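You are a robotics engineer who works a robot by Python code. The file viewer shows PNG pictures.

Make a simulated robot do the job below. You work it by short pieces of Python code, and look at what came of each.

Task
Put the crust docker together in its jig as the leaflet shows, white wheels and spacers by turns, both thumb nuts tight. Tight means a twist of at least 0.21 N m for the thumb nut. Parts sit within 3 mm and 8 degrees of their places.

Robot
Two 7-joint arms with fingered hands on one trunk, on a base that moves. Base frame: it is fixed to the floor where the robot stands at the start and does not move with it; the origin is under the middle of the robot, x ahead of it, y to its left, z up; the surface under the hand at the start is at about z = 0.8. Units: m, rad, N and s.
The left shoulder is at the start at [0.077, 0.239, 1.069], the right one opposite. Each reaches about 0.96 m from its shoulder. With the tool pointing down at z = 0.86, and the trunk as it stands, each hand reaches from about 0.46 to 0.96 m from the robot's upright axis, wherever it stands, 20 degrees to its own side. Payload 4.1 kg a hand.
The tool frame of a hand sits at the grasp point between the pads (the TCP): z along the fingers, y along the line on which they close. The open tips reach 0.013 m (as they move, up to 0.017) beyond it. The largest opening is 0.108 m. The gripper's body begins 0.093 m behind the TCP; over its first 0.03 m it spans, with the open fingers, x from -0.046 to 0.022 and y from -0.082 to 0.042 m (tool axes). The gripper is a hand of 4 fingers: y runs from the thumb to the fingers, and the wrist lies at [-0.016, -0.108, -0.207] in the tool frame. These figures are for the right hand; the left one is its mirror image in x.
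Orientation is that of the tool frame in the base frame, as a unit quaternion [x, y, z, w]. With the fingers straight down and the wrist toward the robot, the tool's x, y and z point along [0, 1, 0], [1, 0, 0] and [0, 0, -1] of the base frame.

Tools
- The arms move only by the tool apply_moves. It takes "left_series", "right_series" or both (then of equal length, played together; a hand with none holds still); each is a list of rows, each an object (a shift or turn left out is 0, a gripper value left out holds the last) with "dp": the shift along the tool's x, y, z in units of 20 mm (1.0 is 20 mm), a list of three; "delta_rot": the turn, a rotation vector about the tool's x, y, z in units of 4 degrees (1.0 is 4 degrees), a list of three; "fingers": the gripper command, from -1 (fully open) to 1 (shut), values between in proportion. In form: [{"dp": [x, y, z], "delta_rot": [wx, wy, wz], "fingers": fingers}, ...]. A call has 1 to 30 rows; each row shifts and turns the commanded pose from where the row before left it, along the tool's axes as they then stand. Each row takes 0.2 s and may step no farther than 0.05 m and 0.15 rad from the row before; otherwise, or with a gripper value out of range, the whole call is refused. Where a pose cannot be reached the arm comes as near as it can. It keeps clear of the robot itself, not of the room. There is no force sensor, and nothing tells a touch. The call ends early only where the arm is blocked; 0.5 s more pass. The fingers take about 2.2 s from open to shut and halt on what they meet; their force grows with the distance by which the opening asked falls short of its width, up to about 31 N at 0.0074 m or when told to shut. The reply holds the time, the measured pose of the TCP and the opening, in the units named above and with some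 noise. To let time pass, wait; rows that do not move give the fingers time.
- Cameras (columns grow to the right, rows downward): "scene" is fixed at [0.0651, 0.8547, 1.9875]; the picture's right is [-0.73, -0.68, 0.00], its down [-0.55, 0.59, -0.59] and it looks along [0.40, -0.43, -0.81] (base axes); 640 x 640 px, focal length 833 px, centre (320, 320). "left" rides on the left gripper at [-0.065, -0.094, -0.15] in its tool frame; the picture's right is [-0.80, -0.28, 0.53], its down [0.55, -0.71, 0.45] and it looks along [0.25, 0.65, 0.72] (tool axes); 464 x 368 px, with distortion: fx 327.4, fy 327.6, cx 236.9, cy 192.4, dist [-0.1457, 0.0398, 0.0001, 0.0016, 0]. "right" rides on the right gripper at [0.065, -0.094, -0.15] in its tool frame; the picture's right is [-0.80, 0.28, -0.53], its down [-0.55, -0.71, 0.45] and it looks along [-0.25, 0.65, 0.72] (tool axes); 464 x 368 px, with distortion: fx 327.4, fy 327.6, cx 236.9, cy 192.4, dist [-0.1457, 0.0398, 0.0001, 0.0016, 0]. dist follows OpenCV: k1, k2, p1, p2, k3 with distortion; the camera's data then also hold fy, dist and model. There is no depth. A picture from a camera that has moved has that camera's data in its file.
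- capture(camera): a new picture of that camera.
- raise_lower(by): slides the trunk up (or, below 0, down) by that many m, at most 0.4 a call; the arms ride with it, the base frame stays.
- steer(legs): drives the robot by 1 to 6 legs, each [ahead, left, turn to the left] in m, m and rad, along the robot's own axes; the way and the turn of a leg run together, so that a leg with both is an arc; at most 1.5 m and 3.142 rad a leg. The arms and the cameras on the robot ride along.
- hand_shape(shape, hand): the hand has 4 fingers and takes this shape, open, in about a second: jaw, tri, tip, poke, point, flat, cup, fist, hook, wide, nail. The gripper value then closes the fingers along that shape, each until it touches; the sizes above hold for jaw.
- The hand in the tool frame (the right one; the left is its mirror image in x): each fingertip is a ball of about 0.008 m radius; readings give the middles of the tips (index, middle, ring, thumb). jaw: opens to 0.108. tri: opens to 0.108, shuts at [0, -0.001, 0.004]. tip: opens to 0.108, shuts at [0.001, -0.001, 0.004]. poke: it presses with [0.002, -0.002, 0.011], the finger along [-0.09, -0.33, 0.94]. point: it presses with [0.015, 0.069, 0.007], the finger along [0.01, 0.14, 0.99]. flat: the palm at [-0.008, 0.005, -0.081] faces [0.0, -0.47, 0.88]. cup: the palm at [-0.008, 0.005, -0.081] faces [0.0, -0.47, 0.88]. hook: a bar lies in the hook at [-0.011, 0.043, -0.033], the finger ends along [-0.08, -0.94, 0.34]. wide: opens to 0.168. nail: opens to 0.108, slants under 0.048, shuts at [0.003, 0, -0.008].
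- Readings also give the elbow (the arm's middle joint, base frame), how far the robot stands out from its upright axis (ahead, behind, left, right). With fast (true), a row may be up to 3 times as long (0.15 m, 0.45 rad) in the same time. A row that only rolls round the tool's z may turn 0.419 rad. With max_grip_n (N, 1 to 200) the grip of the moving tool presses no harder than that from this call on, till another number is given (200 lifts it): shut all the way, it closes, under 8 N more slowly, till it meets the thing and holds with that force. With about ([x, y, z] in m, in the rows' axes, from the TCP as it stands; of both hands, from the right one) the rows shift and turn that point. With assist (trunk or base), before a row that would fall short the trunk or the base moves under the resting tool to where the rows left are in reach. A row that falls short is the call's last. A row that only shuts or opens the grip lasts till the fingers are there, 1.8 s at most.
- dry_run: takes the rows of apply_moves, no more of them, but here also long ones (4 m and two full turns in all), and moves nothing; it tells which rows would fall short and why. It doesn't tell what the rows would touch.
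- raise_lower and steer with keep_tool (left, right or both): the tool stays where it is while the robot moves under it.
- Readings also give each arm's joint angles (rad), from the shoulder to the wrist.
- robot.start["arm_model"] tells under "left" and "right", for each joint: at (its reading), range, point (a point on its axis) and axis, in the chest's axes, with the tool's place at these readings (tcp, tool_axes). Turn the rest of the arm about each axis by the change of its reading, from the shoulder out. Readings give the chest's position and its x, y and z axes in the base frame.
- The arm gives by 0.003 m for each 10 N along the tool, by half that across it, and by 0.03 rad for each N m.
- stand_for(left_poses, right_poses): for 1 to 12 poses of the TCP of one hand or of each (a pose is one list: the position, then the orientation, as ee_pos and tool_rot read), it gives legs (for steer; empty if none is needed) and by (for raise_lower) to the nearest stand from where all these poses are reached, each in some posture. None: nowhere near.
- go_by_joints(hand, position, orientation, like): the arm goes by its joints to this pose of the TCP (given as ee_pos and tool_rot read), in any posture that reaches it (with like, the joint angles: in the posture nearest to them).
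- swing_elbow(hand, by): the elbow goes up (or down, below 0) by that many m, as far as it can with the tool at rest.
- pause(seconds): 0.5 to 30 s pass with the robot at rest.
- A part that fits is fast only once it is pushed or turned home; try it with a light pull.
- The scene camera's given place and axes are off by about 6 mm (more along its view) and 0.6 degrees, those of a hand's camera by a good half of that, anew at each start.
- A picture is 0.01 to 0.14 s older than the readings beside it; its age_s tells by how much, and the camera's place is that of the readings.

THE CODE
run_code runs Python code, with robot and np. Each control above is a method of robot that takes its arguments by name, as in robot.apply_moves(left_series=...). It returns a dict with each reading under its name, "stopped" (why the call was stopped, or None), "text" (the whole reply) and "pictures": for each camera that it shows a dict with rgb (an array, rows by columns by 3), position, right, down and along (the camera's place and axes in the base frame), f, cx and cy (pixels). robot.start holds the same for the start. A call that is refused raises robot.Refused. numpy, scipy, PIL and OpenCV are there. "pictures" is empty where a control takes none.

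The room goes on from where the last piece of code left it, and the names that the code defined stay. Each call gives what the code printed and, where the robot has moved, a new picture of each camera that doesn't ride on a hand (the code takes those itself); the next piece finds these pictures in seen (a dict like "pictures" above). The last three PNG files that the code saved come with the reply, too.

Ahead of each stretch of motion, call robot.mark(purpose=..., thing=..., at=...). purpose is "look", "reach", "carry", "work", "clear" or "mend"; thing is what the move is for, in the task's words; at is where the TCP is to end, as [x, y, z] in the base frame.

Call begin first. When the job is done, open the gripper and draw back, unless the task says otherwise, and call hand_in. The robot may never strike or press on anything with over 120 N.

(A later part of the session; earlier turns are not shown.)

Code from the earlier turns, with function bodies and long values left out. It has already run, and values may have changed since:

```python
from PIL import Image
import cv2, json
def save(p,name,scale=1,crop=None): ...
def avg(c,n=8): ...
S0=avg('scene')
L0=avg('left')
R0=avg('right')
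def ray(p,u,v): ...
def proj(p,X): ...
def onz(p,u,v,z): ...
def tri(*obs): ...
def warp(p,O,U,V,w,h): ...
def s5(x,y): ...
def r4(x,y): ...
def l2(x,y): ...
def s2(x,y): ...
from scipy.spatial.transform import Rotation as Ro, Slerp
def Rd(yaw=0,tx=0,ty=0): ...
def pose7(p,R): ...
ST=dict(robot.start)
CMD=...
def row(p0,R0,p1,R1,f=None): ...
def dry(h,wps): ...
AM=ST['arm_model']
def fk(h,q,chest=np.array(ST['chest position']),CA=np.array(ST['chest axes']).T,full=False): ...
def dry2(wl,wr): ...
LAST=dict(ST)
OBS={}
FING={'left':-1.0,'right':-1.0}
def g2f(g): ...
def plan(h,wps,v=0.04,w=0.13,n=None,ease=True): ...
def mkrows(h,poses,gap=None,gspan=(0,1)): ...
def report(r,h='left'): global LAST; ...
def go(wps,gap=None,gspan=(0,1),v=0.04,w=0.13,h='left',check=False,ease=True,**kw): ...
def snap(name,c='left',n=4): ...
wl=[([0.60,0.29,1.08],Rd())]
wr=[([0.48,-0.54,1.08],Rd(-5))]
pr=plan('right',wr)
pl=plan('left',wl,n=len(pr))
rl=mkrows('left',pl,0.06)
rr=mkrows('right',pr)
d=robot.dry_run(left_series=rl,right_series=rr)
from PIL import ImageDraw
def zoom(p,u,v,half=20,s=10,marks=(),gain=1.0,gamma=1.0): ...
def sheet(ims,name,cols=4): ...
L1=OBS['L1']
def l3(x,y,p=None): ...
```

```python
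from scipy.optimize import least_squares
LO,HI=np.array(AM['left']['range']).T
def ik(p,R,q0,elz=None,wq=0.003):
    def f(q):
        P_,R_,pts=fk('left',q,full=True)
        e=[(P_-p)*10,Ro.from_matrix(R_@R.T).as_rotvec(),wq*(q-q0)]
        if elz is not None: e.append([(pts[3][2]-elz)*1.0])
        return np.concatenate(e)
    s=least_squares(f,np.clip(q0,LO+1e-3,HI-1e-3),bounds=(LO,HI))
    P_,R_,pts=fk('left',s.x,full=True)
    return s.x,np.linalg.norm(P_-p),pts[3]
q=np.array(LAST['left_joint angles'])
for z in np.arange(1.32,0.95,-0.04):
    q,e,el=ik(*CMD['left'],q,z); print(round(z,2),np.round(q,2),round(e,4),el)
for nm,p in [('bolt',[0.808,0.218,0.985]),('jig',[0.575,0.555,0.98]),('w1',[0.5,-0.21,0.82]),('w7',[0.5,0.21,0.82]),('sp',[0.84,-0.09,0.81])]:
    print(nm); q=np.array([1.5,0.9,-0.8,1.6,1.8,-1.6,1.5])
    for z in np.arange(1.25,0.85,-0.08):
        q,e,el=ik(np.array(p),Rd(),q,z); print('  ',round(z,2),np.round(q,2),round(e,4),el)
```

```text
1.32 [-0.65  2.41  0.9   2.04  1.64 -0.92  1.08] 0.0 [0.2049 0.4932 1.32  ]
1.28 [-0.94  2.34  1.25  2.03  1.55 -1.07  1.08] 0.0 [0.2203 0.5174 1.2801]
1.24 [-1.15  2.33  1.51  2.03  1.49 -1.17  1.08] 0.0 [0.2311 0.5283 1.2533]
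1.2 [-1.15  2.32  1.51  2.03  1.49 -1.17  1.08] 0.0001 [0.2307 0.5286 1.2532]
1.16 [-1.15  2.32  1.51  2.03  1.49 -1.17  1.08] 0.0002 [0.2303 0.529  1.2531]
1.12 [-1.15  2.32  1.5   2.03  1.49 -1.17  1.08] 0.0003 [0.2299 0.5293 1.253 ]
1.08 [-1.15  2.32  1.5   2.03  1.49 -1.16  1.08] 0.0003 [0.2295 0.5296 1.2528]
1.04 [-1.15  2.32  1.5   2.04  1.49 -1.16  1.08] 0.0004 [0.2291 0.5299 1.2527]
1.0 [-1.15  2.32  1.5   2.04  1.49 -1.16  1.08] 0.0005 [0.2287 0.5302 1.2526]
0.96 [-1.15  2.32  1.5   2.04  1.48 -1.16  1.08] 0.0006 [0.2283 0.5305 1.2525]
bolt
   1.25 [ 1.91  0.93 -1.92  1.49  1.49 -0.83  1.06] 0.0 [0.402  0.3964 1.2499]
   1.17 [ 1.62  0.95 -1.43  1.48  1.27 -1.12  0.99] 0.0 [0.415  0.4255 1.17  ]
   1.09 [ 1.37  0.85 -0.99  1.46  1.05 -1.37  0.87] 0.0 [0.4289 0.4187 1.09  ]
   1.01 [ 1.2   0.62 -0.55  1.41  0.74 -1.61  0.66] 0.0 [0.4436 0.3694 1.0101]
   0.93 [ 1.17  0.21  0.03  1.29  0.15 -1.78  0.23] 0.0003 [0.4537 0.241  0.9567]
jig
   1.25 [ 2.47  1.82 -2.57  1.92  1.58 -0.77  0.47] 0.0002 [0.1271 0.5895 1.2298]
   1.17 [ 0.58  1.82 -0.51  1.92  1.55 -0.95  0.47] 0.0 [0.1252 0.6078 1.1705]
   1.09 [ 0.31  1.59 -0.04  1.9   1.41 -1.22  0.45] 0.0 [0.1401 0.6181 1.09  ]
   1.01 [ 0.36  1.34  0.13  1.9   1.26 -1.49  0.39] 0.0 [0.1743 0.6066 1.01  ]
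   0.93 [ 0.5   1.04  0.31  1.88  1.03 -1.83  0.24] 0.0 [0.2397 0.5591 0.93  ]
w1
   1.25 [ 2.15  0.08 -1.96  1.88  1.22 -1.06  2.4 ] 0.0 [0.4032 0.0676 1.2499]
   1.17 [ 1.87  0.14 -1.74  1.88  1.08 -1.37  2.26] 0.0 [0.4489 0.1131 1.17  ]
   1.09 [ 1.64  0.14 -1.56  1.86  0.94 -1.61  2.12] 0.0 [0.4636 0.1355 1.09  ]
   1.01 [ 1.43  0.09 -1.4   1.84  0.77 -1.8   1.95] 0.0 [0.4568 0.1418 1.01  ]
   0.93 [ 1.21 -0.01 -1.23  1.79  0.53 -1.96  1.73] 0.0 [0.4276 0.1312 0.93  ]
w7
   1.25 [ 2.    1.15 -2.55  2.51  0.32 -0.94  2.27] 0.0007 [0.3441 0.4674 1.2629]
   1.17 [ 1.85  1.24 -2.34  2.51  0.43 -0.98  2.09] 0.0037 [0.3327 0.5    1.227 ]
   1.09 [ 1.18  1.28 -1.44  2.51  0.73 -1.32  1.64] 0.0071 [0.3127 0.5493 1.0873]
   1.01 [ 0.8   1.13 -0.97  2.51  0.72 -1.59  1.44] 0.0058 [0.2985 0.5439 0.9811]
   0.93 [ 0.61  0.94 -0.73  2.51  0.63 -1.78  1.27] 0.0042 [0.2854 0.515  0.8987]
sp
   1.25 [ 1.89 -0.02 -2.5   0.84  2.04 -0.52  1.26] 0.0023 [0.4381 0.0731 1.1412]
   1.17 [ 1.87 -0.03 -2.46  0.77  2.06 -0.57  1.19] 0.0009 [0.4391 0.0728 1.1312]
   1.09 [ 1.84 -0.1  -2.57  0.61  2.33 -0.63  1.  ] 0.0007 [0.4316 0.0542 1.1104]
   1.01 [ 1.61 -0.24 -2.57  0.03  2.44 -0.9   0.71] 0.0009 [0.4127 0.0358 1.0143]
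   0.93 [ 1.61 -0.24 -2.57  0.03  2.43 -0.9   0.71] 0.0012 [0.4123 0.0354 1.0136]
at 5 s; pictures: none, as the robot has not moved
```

```python
q0=np.array(LAST['left_joint angles'])
for tgt,ez in (([0.74,0.22,1.04],1.14),([0.78,0.22,1.03],1.12),([0.70,0.22,1.06],1.15)):
    q1,e,el=ik(np.array(tgt),Rd(),np.array([1.62,0.95,-1.43,1.48,1.27,-1.12,0.99]),ez); print(tgt,q1,e,el)
    for a in np.linspace(0,1,11):
        P_,R_,pts=fk('left',q0+(q1-q0)*a,full=True); print('  ',round(a,1),P_,'z axis',R_[:,2].round(2),'elbow',pts[3].round(2))
```

```text
[0.74, 0.22, 1.04] [ 1.4621  1.0253 -1.0407  1.7283  1.1788 -1.4364  1.0131] 2.2791928274864783e-07 [0.3964 0.4625 1.14  ]
   0.0 [0.5961 0.2877 1.082 ] z axis [ 0. -0. -1.] elbow [0.2  0.48 1.33]
   0.1 [0.5937 0.3808 1.1268] z axis [ 0.1  -0.01 -0.99] elbow [0.15 0.52 1.32]
   0.2 [0.582  0.4594 1.1449] z axis [ 0.17 -0.05 -0.98] elbow [0.11 0.55 1.29]
   0.3 [0.5739 0.5163 1.1366] z axis [ 0.21 -0.1  -0.97] elbow [0.1  0.58 1.24]
   0.4 [0.5781 0.5457 1.1092] z axis [ 0.22 -0.17 -0.96] elbow [0.11 0.6  1.19]
   0.5 [0.5977 0.5448 1.0735] z axis [ 0.2  -0.24 -0.95] elbow [0.13 0.61 1.15]
   0.6 [0.6296 0.5142 1.0408] z axis [ 0.15 -0.29 -0.94] elbow [0.18 0.61 1.11]
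   0.7 [0.6666 0.4583 1.0189] z axis [ 0.09 -0.3  -0.95] elbow [0.23 0.59 1.09]
   0.8 [0.7008 0.3847 1.0118] z axis [ 0.03 -0.26 -0.97] elbow [0.29 0.56 1.09]
   0.9 [0.7262 0.3023 1.0195] z axis [-0.01 -0.16 -0.99] elbow [0.35 0.52 1.11]
   1.0 [0.74 0.22 1.04] z axis [ 0. -0. -1.] elbow [0.4  0.46 1.14]
[0.78, 0.22, 1.03] [ 1.4332  0.9224 -0.991   1.5573  1.1219 -1.4311  0.91  ] 2.2611133906998556e-07 [0.4176 0.4354 1.12  ]
   0.0 [0.5961 0.2877 1.082 ] z axis [ 0. -0. -1.] elbow [0.2  0.48 1.33]
   0.1 [0.5975 0.3878 1.1322] z axis [ 0.12 -0.01 -0.99] elbow [0.15 0.52 1.32]
   0.2 [0.5871 0.4745 1.1525] z axis [ 0.2  -0.05 -0.98] elbow [0.11 0.56 1.28]
   0.3 [0.5797 0.5391 1.1426] z axis [ 0.24 -0.11 -0.96] elbow [0.1  0.59 1.23]
   0.4 [0.5859 0.5742 1.1104] z axis [ 0.25 -0.18 -0.95] elbow [0.11 0.61 1.18]
   0.5 [0.6095 0.5759 1.0685] z axis [ 0.23 -0.25 -0.94] elbow [0.14 0.61 1.13]
   0.6 [0.6472 0.5444 1.0297] z axis [ 0.17 -0.3  -0.94] elbow [0.19 0.61 1.09]
   0.7 [0.6911 0.4842 1.0037] z axis [ 0.1  -0.32 -0.94] elbow [0.25 0.59 1.07]
   0.8 [0.7321 0.4036 0.9953] z axis [ 0.03 -0.27 -0.96] elbow [0.31 0.55 1.07]
   0.9 [0.7629 0.3124 1.0048] z axis [-0.01 -0.17 -0.99] elbow [0.37 0.5  1.09]
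   1.0 [0.78 0.22 1.03] z axis [ 0. -0. -1.] elbow [0.42 0.44 1.12]
[0.7, 0.22, 1.06] [ 1.4663  1.0912 -0.9969  1.8648  1.2191 -1.5009  1.0762] 2.8416470531493817e-07 [0.3802 0.4804 1.15  ]
   0.0 [0.5961 0.2877 1.082 ] z axis [ 0. -0. -1.] elbow [0.2  0.48 1.33]
   0.1 [0.5902 0.3746 1.1241] z axis [ 0.09 -0.01 -1.  ] elbow [0.15 0.52 1.32]
   0.2 [0.5767 0.4465 1.1419] z axis [ 0.15 -0.04 -0.99] elbow [0.11 0.55 1.29]
   0.3 [0.5668 0.4976 1.1362] z axis [ 0.19 -0.09 -0.98] elbow [0.1  0.58 1.25]
   0.4 [0.5684 0.5232 1.1135] z axis [ 0.19 -0.16 -0.97] elbow [0.1 0.6 1.2]
   0.5 [0.5837 0.5211 1.0837] z axis [ 0.17 -0.23 -0.96] elbow [0.13 0.61 1.16]
   0.6 [0.6101 0.4922 1.0564] z axis [ 0.13 -0.27 -0.95] elbow [0.17 0.61 1.12]
   0.7 [0.6411 0.4404 1.0386] z axis [ 0.08 -0.28 -0.96] elbow [0.22 0.6  1.1 ]
   0.8 [0.6697 0.3724 1.0337] z axis [ 0.02 -0.24 -0.97] elbow [0.28 0.57 1.1 ]
   0.9 [0.6901 0.2963 1.0414] z axis [-0.01 -0.15 -0.99] elbow [0.33 0.53 1.12]
   1.0 [0.7  0.22 1.06] z axis [-0. -0. -1.] elbow [0.38 0.48 1.15]
at 5 s; pictures: none, as the robot has not moved
```

```python
def jac(q):
    P_,R_=fk('left',q); J=np.zeros((6,7))
    for i in range(7):
        d=np.zeros(7); d[i]=1e-5; P2,R2=fk('left',q+d)
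        J[:3,i]=(P2-P_)/1e-5; J[3:,i]=Ro.from_matrix(R2@R_.T).as_rotvec()/1e-5
    return P_,R_,J
def simpath(q,pts,Rs=None,n=20,verbose=True):
    q=np.array(q,float); P0,R0_=fk('left',q)
    for k,p in enumerate(pts):
        p=np.array(p); R1=Rs[k] if Rs else Rd(); sl=Slerp([0,1],Ro.from_matrix([R0_,R1]))
        for a in np.linspace(0,1,n+1)[1:]:
            for it in range(2):
                P_,R_,J=jac(q); e=np.r_[P0+(p-P0)*a-P_,Ro.from_matrix(sl(a).as_matrix()@R_.T).as_rotvec()]
                q=q+J.T@np.linalg.solve(J@J.T+1e-5*np.eye(6),e)
        P0,R0_=p,R1
        if verbose: print(p,q.round(2),fk('left',q,full=True)[2][3].round(3))
    return q
simpath(ST['left_joint angles'],[[0.596,0.288,1.082]])
q=simpath([1.4663,1.0912,-0.9969,1.8648,1.2191,-1.5009,1.0762],[[0.808,0.218,0.92],[0.808,0.218,1.0],[0.575,0.555,1.0],[0.575,0.555,0.94],[0.575,0.555,1.0],[0.5,0.21,0.95],[0.5,0.21,0.83],[0.575,0.555,1.0],[0.5,-0.21,0.83],[0.575,0.555,1.0]])
```

```text
[0.596 0.288 1.082] [-0.35  2.61  0.48  2.06  1.85 -0.64  1.02] [0.181 0.428 1.383]
[0.808 0.218 0.92 ] [ 1.33  0.87 -1.13  1.49  1.02 -1.23  0.95] [0.423 0.43  1.075]
[0.808 0.218 1.   ] [ 1.45  0.88 -1.09  1.45  1.12 -1.33  0.89] [0.426 0.421 1.118]
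[0.575 0.555 1.   ] [ 1.    1.86 -0.92  1.92  1.6  -0.94  0.46] [0.125 0.603 1.191]
[0.575 0.555 0.94 ] [ 0.91  1.85 -0.99  1.96  1.49 -0.8   0.53] [0.126 0.605 1.182]
[0.575 0.555 1.   ] [ 1.    1.86 -0.92  1.92  1.6  -0.94  0.46] [0.125 0.603 1.191]
[0.5  0.21 0.95] [ 1.19  1.32 -0.97  2.61  1.07 -1.56  1.55] [0.303 0.555 1.112]
[0.5  0.21 0.83] [ 0.93  1.22 -1.16  2.58  0.62 -1.5   1.58] [0.298 0.555 1.026]
[0.575 0.555 1.   ] [ 1.02  1.86 -0.94  1.92  1.6  -0.94  0.46] [0.125 0.602 1.192]
[ 0.5  -0.21  0.83] [ 1.44  0.09 -1.37  1.84  0.78 -1.82  1.95] [0.457 0.141 1.014]
[0.575 0.555 1.   ] [ 0.99  1.86 -0.91  1.92  1.6  -0.94  0.46] [0.125 0.603 1.191]
at 5 s; pictures: none, as the robot has not moved
```

```python
tgt=np.array([0.70,0.22,1.06]); q1,e,el=ik(tgt,Rd(),np.array([1.62,0.95,-1.43,1.48,1.27,-1.12,0.99]),1.11); print(q1)
robot.mark(purpose='reach',thing='first bolt',at=[0.808,0.218,0.925])
try:
    r=robot.go_by_joints(hand='left',position=list(tgt),orientation=pose7(tgt,Rd())[3:],like=list(map(float,q1)))
    CMD['left']=[tgt,Rd()]; report(r); print(r['text'])
    L2=snap('L2'); save(L2,'l.png',3)
except robot.Refused as ex: print('refused',ex)
```

```text
[ 1.3504  1.0076 -0.8062  1.8537  1.1374 -1.6314  1.0242]
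t 9.3 left pos [0.7012 0.2191 1.0596] err mm [ 1.2 -0.9 -0.4] rot err deg [0.   0.   0.16] gap 0.0589 stopped None
clock: 9.3
left_ee_pos: [0.7012, 0.2191, 1.0596]
left_tool_rot: [0.706, 0.708, 0.0, 0.0]
left_finger_gap: 0.0589
left_shape: tri
left_fingertips: [[-0.0087, 0.0376, 0.0046], [0.01, 0.038, 0.0041], [0.0268, -0.0076, -0.0592], [0.0034, -0.0382, 0.003]]
left_joint angles: [1.33, 1.0, -0.771, 1.866, 1.124, -1.655, 1.019]
left_elbow: [0.3968, 0.4681, 1.1063]
right_ee_pos: [0.4822, -0.5409, 1.0773]
right_tool_rot: [0.737, 0.676, 0.0, -0.002]
right_finger_gap: 0.1078
right_shape: jaw
right_fingertips: [[0.0091, 0.0611, 0.0034], [-0.0104, 0.0614, 0.0041], [-0.0283, 0.0616, -0.0001], [-0.0074, -0.0605, 0.0021]]
right_joint angles: [1.41, 2.07, -1.213, 1.73, -1.279, 1.121, -3.012]
right_elbow: [0.0468, -0.5932, 1.2183]
trunk travel left (down, up): [-0.575, 0.365]
robot x, y, heading: [-0.0021, 0.0002, 0.005]
stands out: [0.773, 0.289, 0.547, 0.683]
chest position: [0.0034, -0.001, 1.0689]
chest axes: [[1.0, 0.0, -0.0033], [0.0, 1.0, 0.001], [0.0033, -0.001, 1.0]]
at 9 s; pictures: scene, l.png
```

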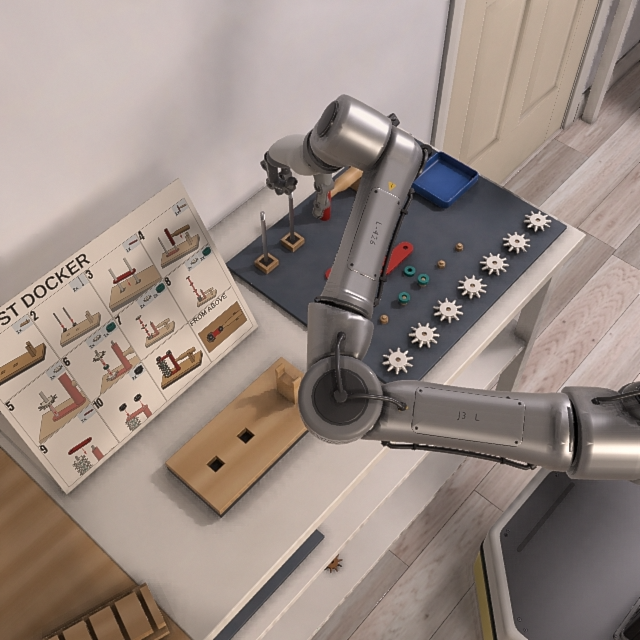

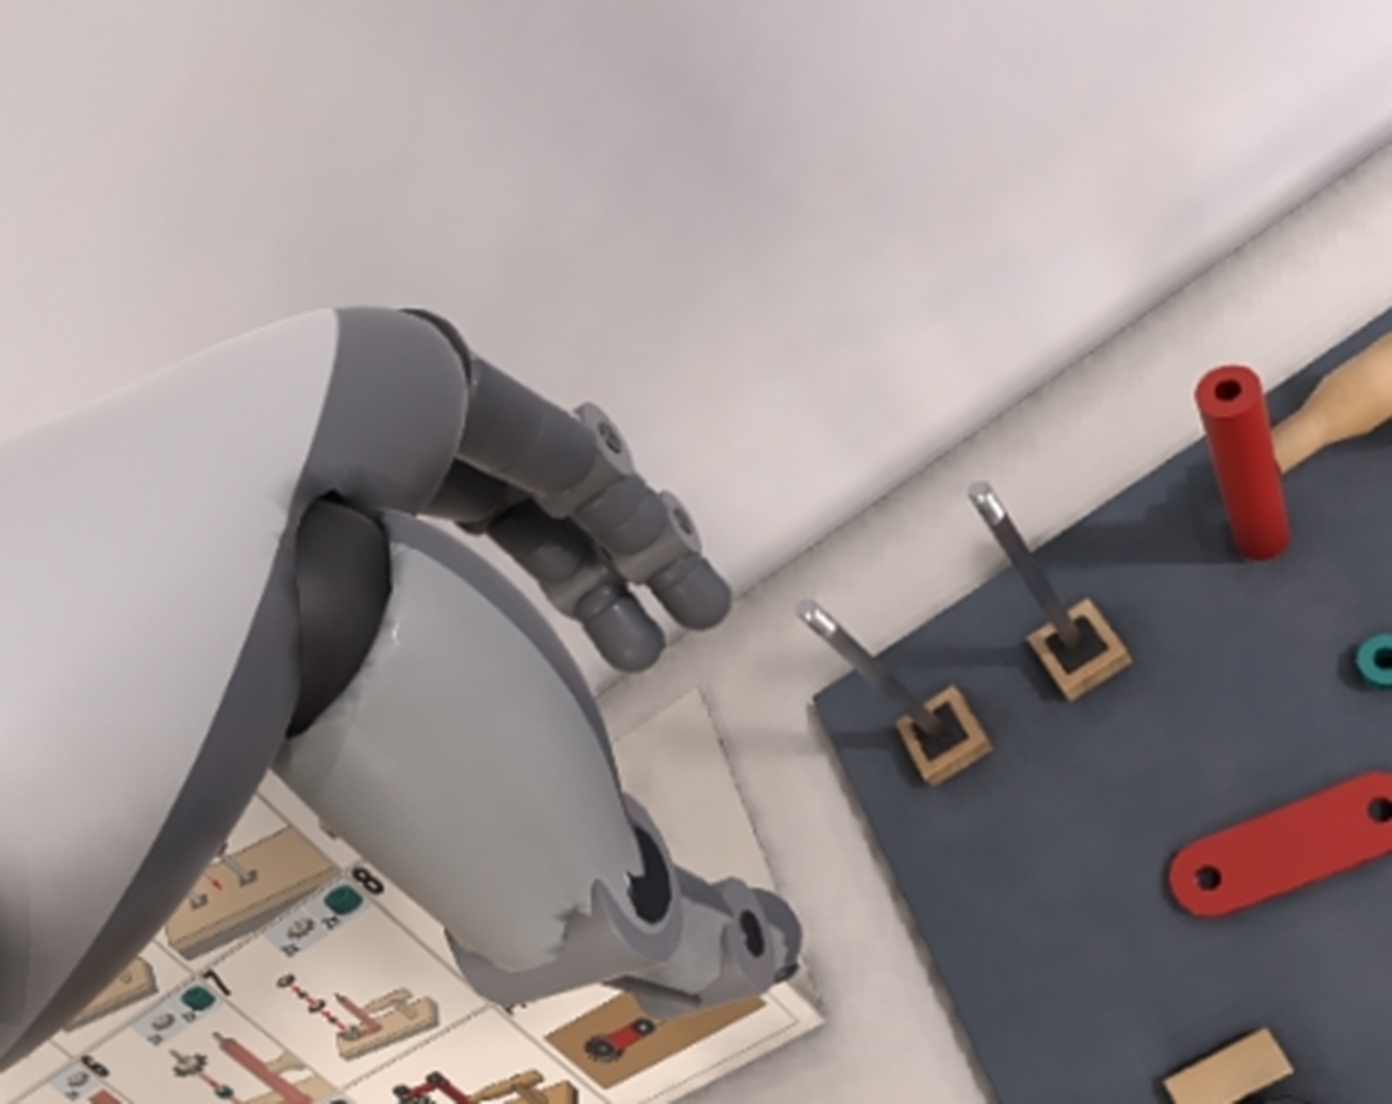

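```python
S2=snap('S2','scene')
print(tri(l2(786,58),l3(876,362),l3(808,610,L2)),tri(l2(815,177),l3(978,516),l3(937,728,L2)))
go([([0.77,0.219,1.02],Rd()),([0.805,0.219,0.98],Rd())],gap=0.036,check=True)
print(LAST['left_joint angles'],LAST['left_fingertips'],LAST['chest position'])
L3=snap('L3'); save(L3,'l.png',3)
```

```text
(array([0.8085, 0.218 , 0.9454]), [0.001, 0.001, 0.0005]) (array([0.8114, 0.2185, 0.8137]), [0.0009, 0.001, 0.0019])
t 10.8 left pos [0.8047 0.2187 0.9805] err mm [-0.3 -0.3  0.5] rot err deg [0.   0.16 0.  ] gap 0.0365 stopped None
[1.314, 0.824, -0.883, 1.48, 0.99, -1.433, 0.843] [[-0.009, 0.0243, 0.004], [0.0085, 0.026, 0.0046], [0.0277, -0.0077, -0.0596], [0.001, -0.0221, 0.0022]] [0.0042, -0.0013, 1.0673]
at 11 s; pictures: scene, l.png
```

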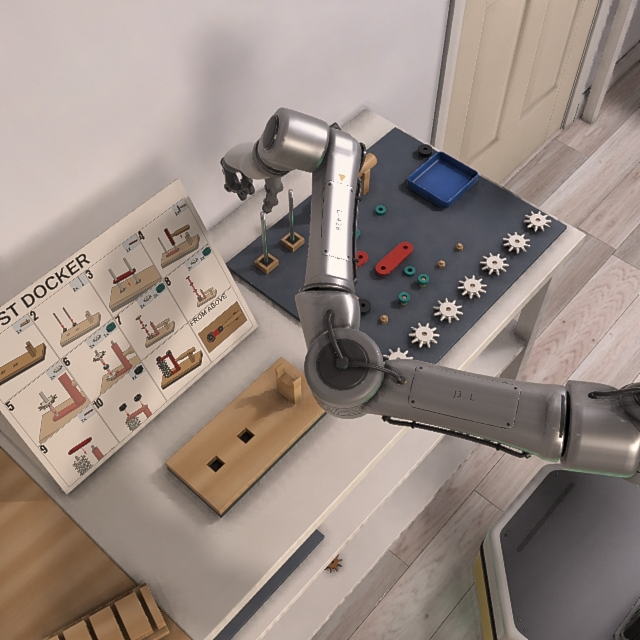

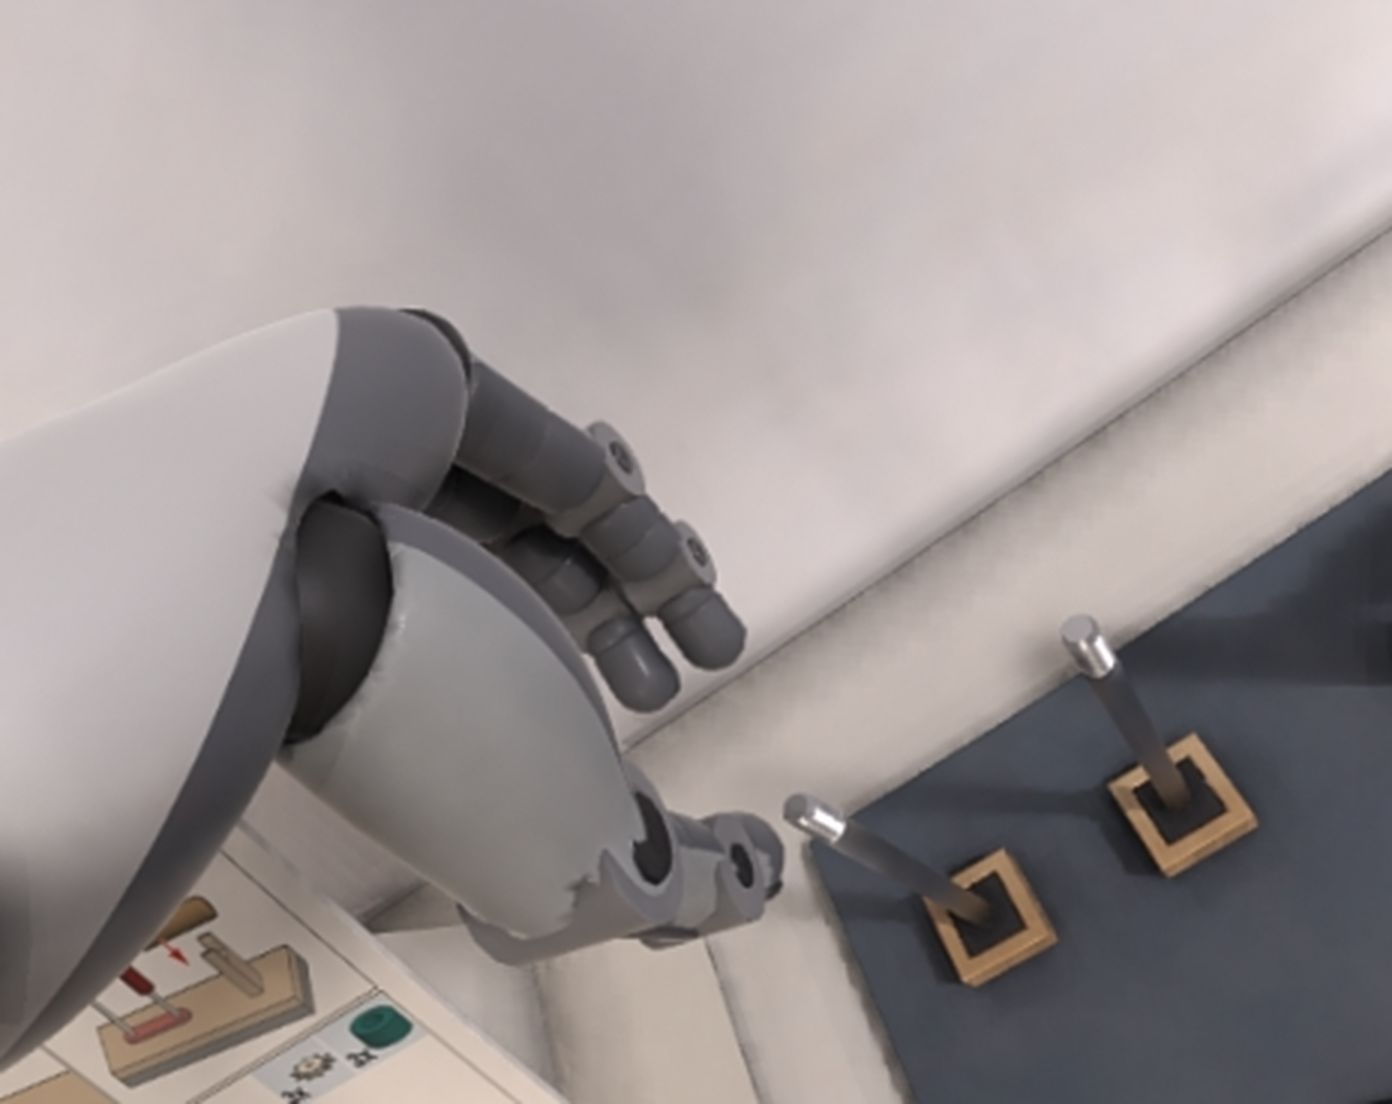

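```python
views={'L0':L0,'L1':L1,'L2':L2,'L3':L3,'R0':R0,'S0':S0}
def zs(X,vs,half=20,s=10,**k):
    out=[]
    for v in vs:
        p=views[v] if isinstance(v,str) else v
        uv=proj(p,X); out.append(zoom(p,*uv,half,s,marks=[uv],**k))
    return out
vs=['L0','L1','L2','L3','R0','S0']
sheet(zs([0.809,0.218,0.945],vs,15,10)+zs([0.811,0.148,0.945],vs,15,10)+zs([0.805,0.06,0.916],['L1','L2','R0','S0'],15,10)+zs([0.688,0.090,0.813],['L1','R0'],15,10)+zs([0.697,0.155,0.813],['L1','L2','R0',OBS['S1']],15,10),'a.png',6)
sheet(zs([0.811,0.218,0.813],vs,30,9),'b.png',3)
sheet(zs([0.813,0.148,0.813],vs,30,9),'c.png',3)
```

```text
at 11 s; pictures: a.png, b.png, c.png
```

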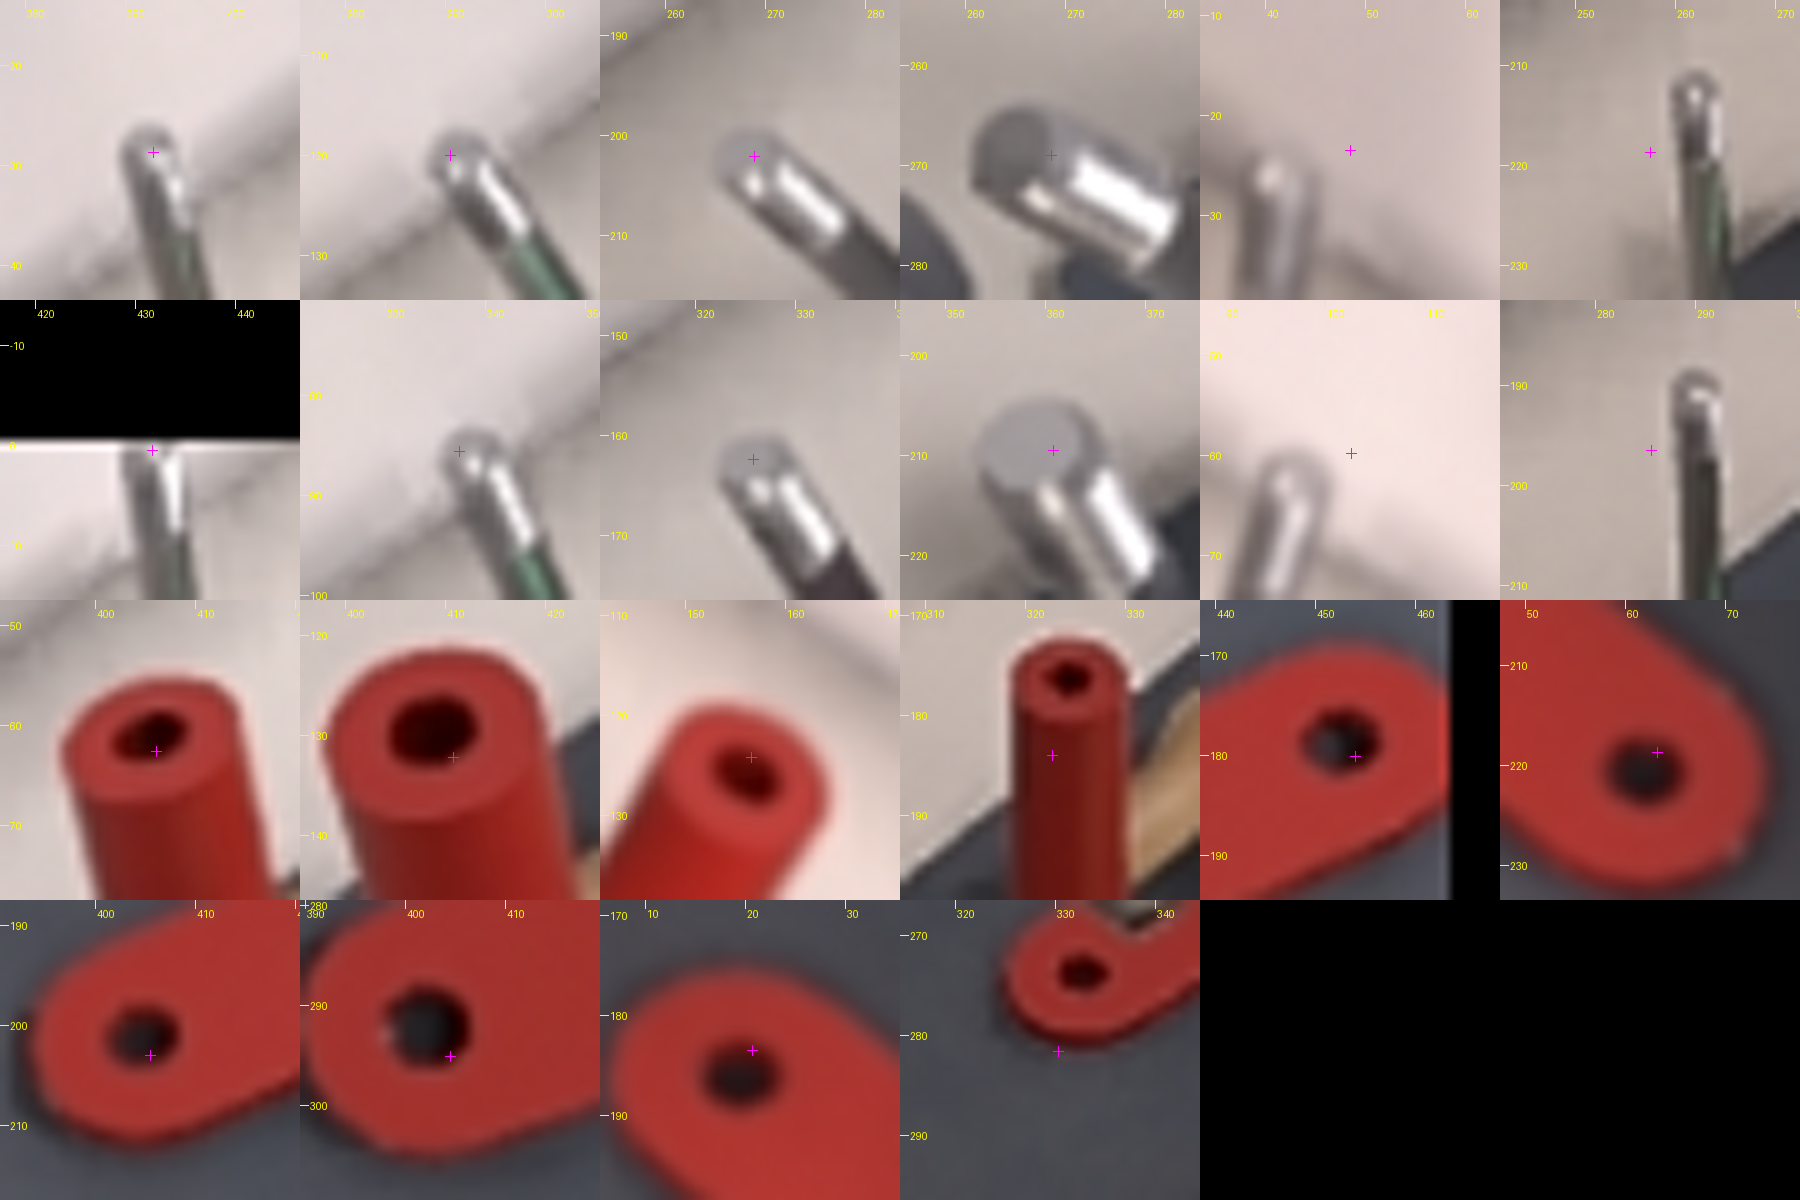

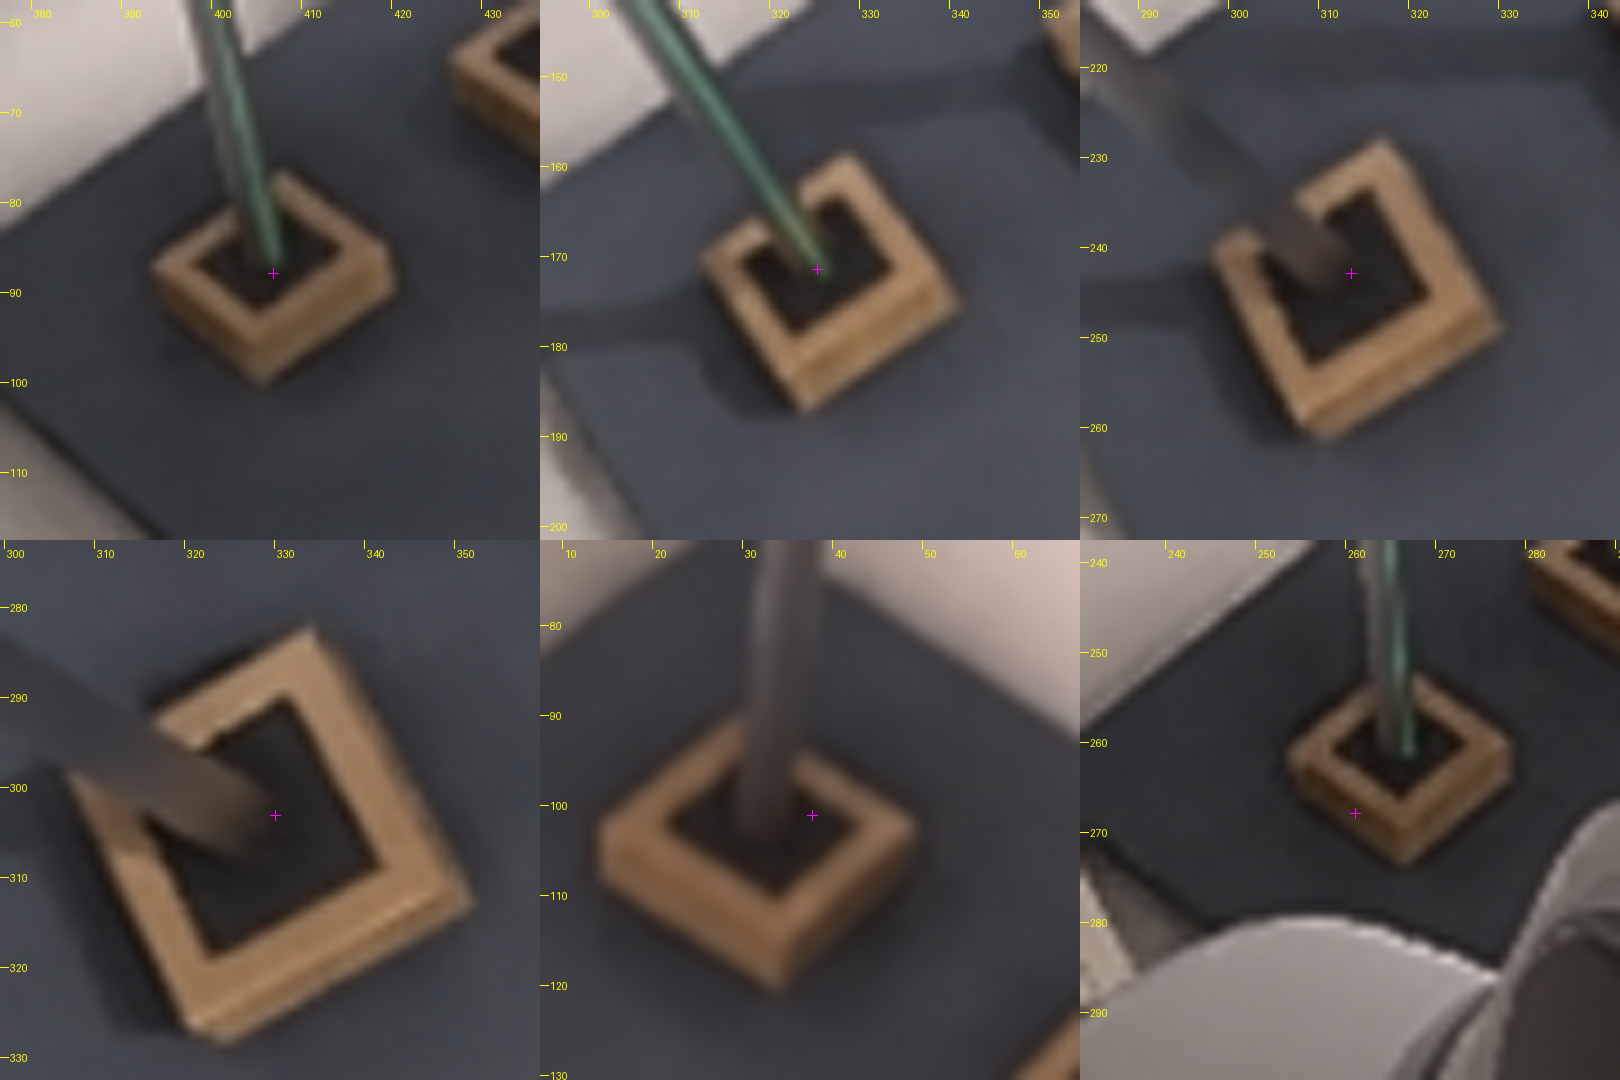

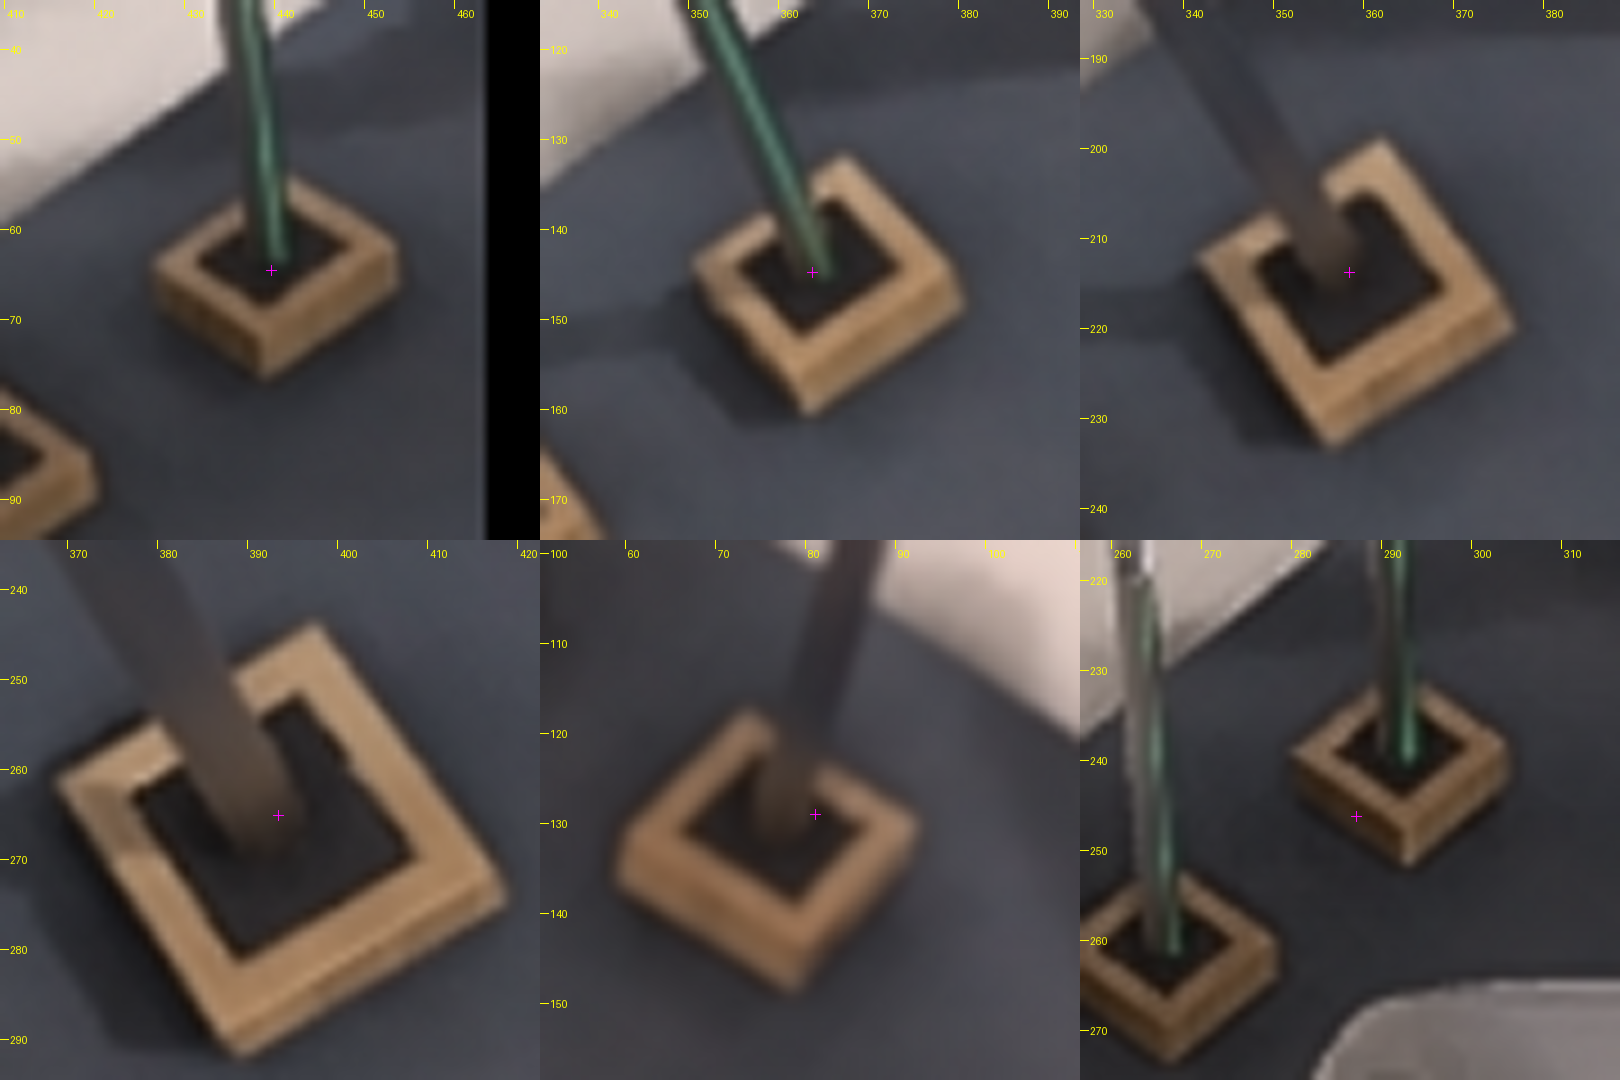

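```python
views['S1']=OBS['S1']; views['S2']=S2
OB=[] # (point, view, u, v, sigma)
def add(name,X,vsl,half,s,cols,picks,k0=0,sig=0.4):
    for k,(v,xy) in enumerate(zip(vsl,picks)):
        if xy is None: continue
        uv=proj(views[v],X); u0,v0=int(round(uv[0]))-half,int(round(uv[1]))-half; W=2*half*s; kk=k+k0
        OB.append((name,v,u0+(xy[0]-(kk%cols)*W+.5)/s-.5,v0+(xy[1]-(kk//cols)*W+.5)/s-.5,sig))
add('Atop',[0.809,0.218,0.945],vs,15,10,6,[(148,145),(458,152),(748,152),(1014,153),(1280,170),(1695,90)],0,0.5)
add('Btop',[0.811,0.148,0.945],vs,15,10,6,[None,(470,448),(753,458),(1030,446),(1295,475),(1695,388)],6,0.5)
add('tube',[0.805,0.06,0.916],['L1','L2','R0','S0'],15,10,6,[(150,737),(433,732),(746,773),(1069,677)],12,.3)
add('l1r',[0.688,0.090,0.813],['L1','R0'],15,10,6,[(1341,741),(1645,770)],16,.3)
add('l1l',[0.697,0.155,0.813],['L1','L2','R0','S1'],15,10,6,[(143,1036),(427,1027),(741,1072),(1083,972)],18,.3)
XA=[0.811,0.218,0.813]; XB=[0.813,0.148,0.813]
add('ANL',XA,vs,30,9,3,[(257,313),(795,337),(1312,368),(211,961),(662,826),(1400,801)])
add('ANR',XA,vs,30,9,3,[(344,249),(896,267),(1432,295),(385,868),(775,902),(1470,742)])
add('AFR',XA,vs,30,9,3,[None,(833,194),(1370,185),(286,692),(864,824),None])
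add('AFL',XA,vs,30,9,3,[(191,264),(738,263),None,None,None,(1330,749)])
add('BNL',XB,vs,30,9,3,[(265,308),(802,338),(1325,369),(241,964),(677,832),(1401,803)])
add('BNR',XB,vs,30,9,3,[(351,245),(902,267),(1445,287),(417,856),(794,907),(1469,745)])
add('BFR',XB,vs,30,9,3,[None,(833,196),(1366,188),(299,691),(870,825),None])
add('BFL',XB,vs,30,9,3,[(193,261),(735,267),(1250,266),(126,798),None,(1333,751)])
def addp(name,*obs,sig=0.6):
    for p,u,v in obs:
        key=[k for k in views if views[k] is p][0]; OB.append((name,key,u,v,sig))
S1=OBS['S1']
addp('l1r',s5(702,734)); addp('sp1',s5(674,612),r4(429,831),l3(1360,420)); addp('sp2',s5(803,496),r4(642,948)); addp('sp3',s5(949,799),r4(184,1204)); addp('sp4',s5(1017,842),r4(97,1308))
addp('l2r',s5(927,687),r4(367,1138)); addp('l2l',s5(816,791),r4(156,1023))
addp('nut2',(L1,429.5,264.8),(S1,362.3,304.8)); addp('matc',l2(735,185),l3(862,507),l3(812,698,L2),l3(806,843,L3),r4(120,272),s5(30,772),sig=1)
addp('jFR',(L0,397.5,194.8),l3(892,941),(S1,281,356.5),sig=.7)
def tipw(p,i):
    rd=p['rd']; 
    # tool pose from camera pose (finer than the quaternion)
    return np.array(rd['left_ee_pos'])+Ro.from_quat(rd['left_tool_rot']).as_matrix()@np.array(rd['left_fingertips'][i])
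ims=[]
for p in (L0,L1,L3):
    c=proj(p,(tipw(p,0)+tipw(p,1))/2); ims.append(zoom(p,*c,35,8,marks=[proj(p,tipw(p,i)) for i in (0,1)],gamma=.8))
for p in (L1,L3):
    c=proj(p,tipw(p,3)); ims.append(zoom(p,*c,35,8,marks=[c],gamma=.8))
sheet(ims,'a.png',3)
sheet(zs([0.575,0.525,0.83],['L0'],45,10)+zs([0.575,0.515,0.83],['S1'],45,10),'b.png',2)
print([ [proj(p,tipw(p,i)) for i in (0,1,3)] for p in (L0,L1,L3)])
```

```text
[[array([227.3665, 179.6497]), array([205.4226, 192.6037]), array([264.8108, 368.7419])], [array([235.6272, 202.3199]), array([212.4538, 216.8663]), array([256.625 , 321.0534])], [array([245.1556, 221.223 ]), array([222.7131, 234.0382]), array([254.3235, 295.5908])]]
at 11 s; pictures: a.png, b.png
```

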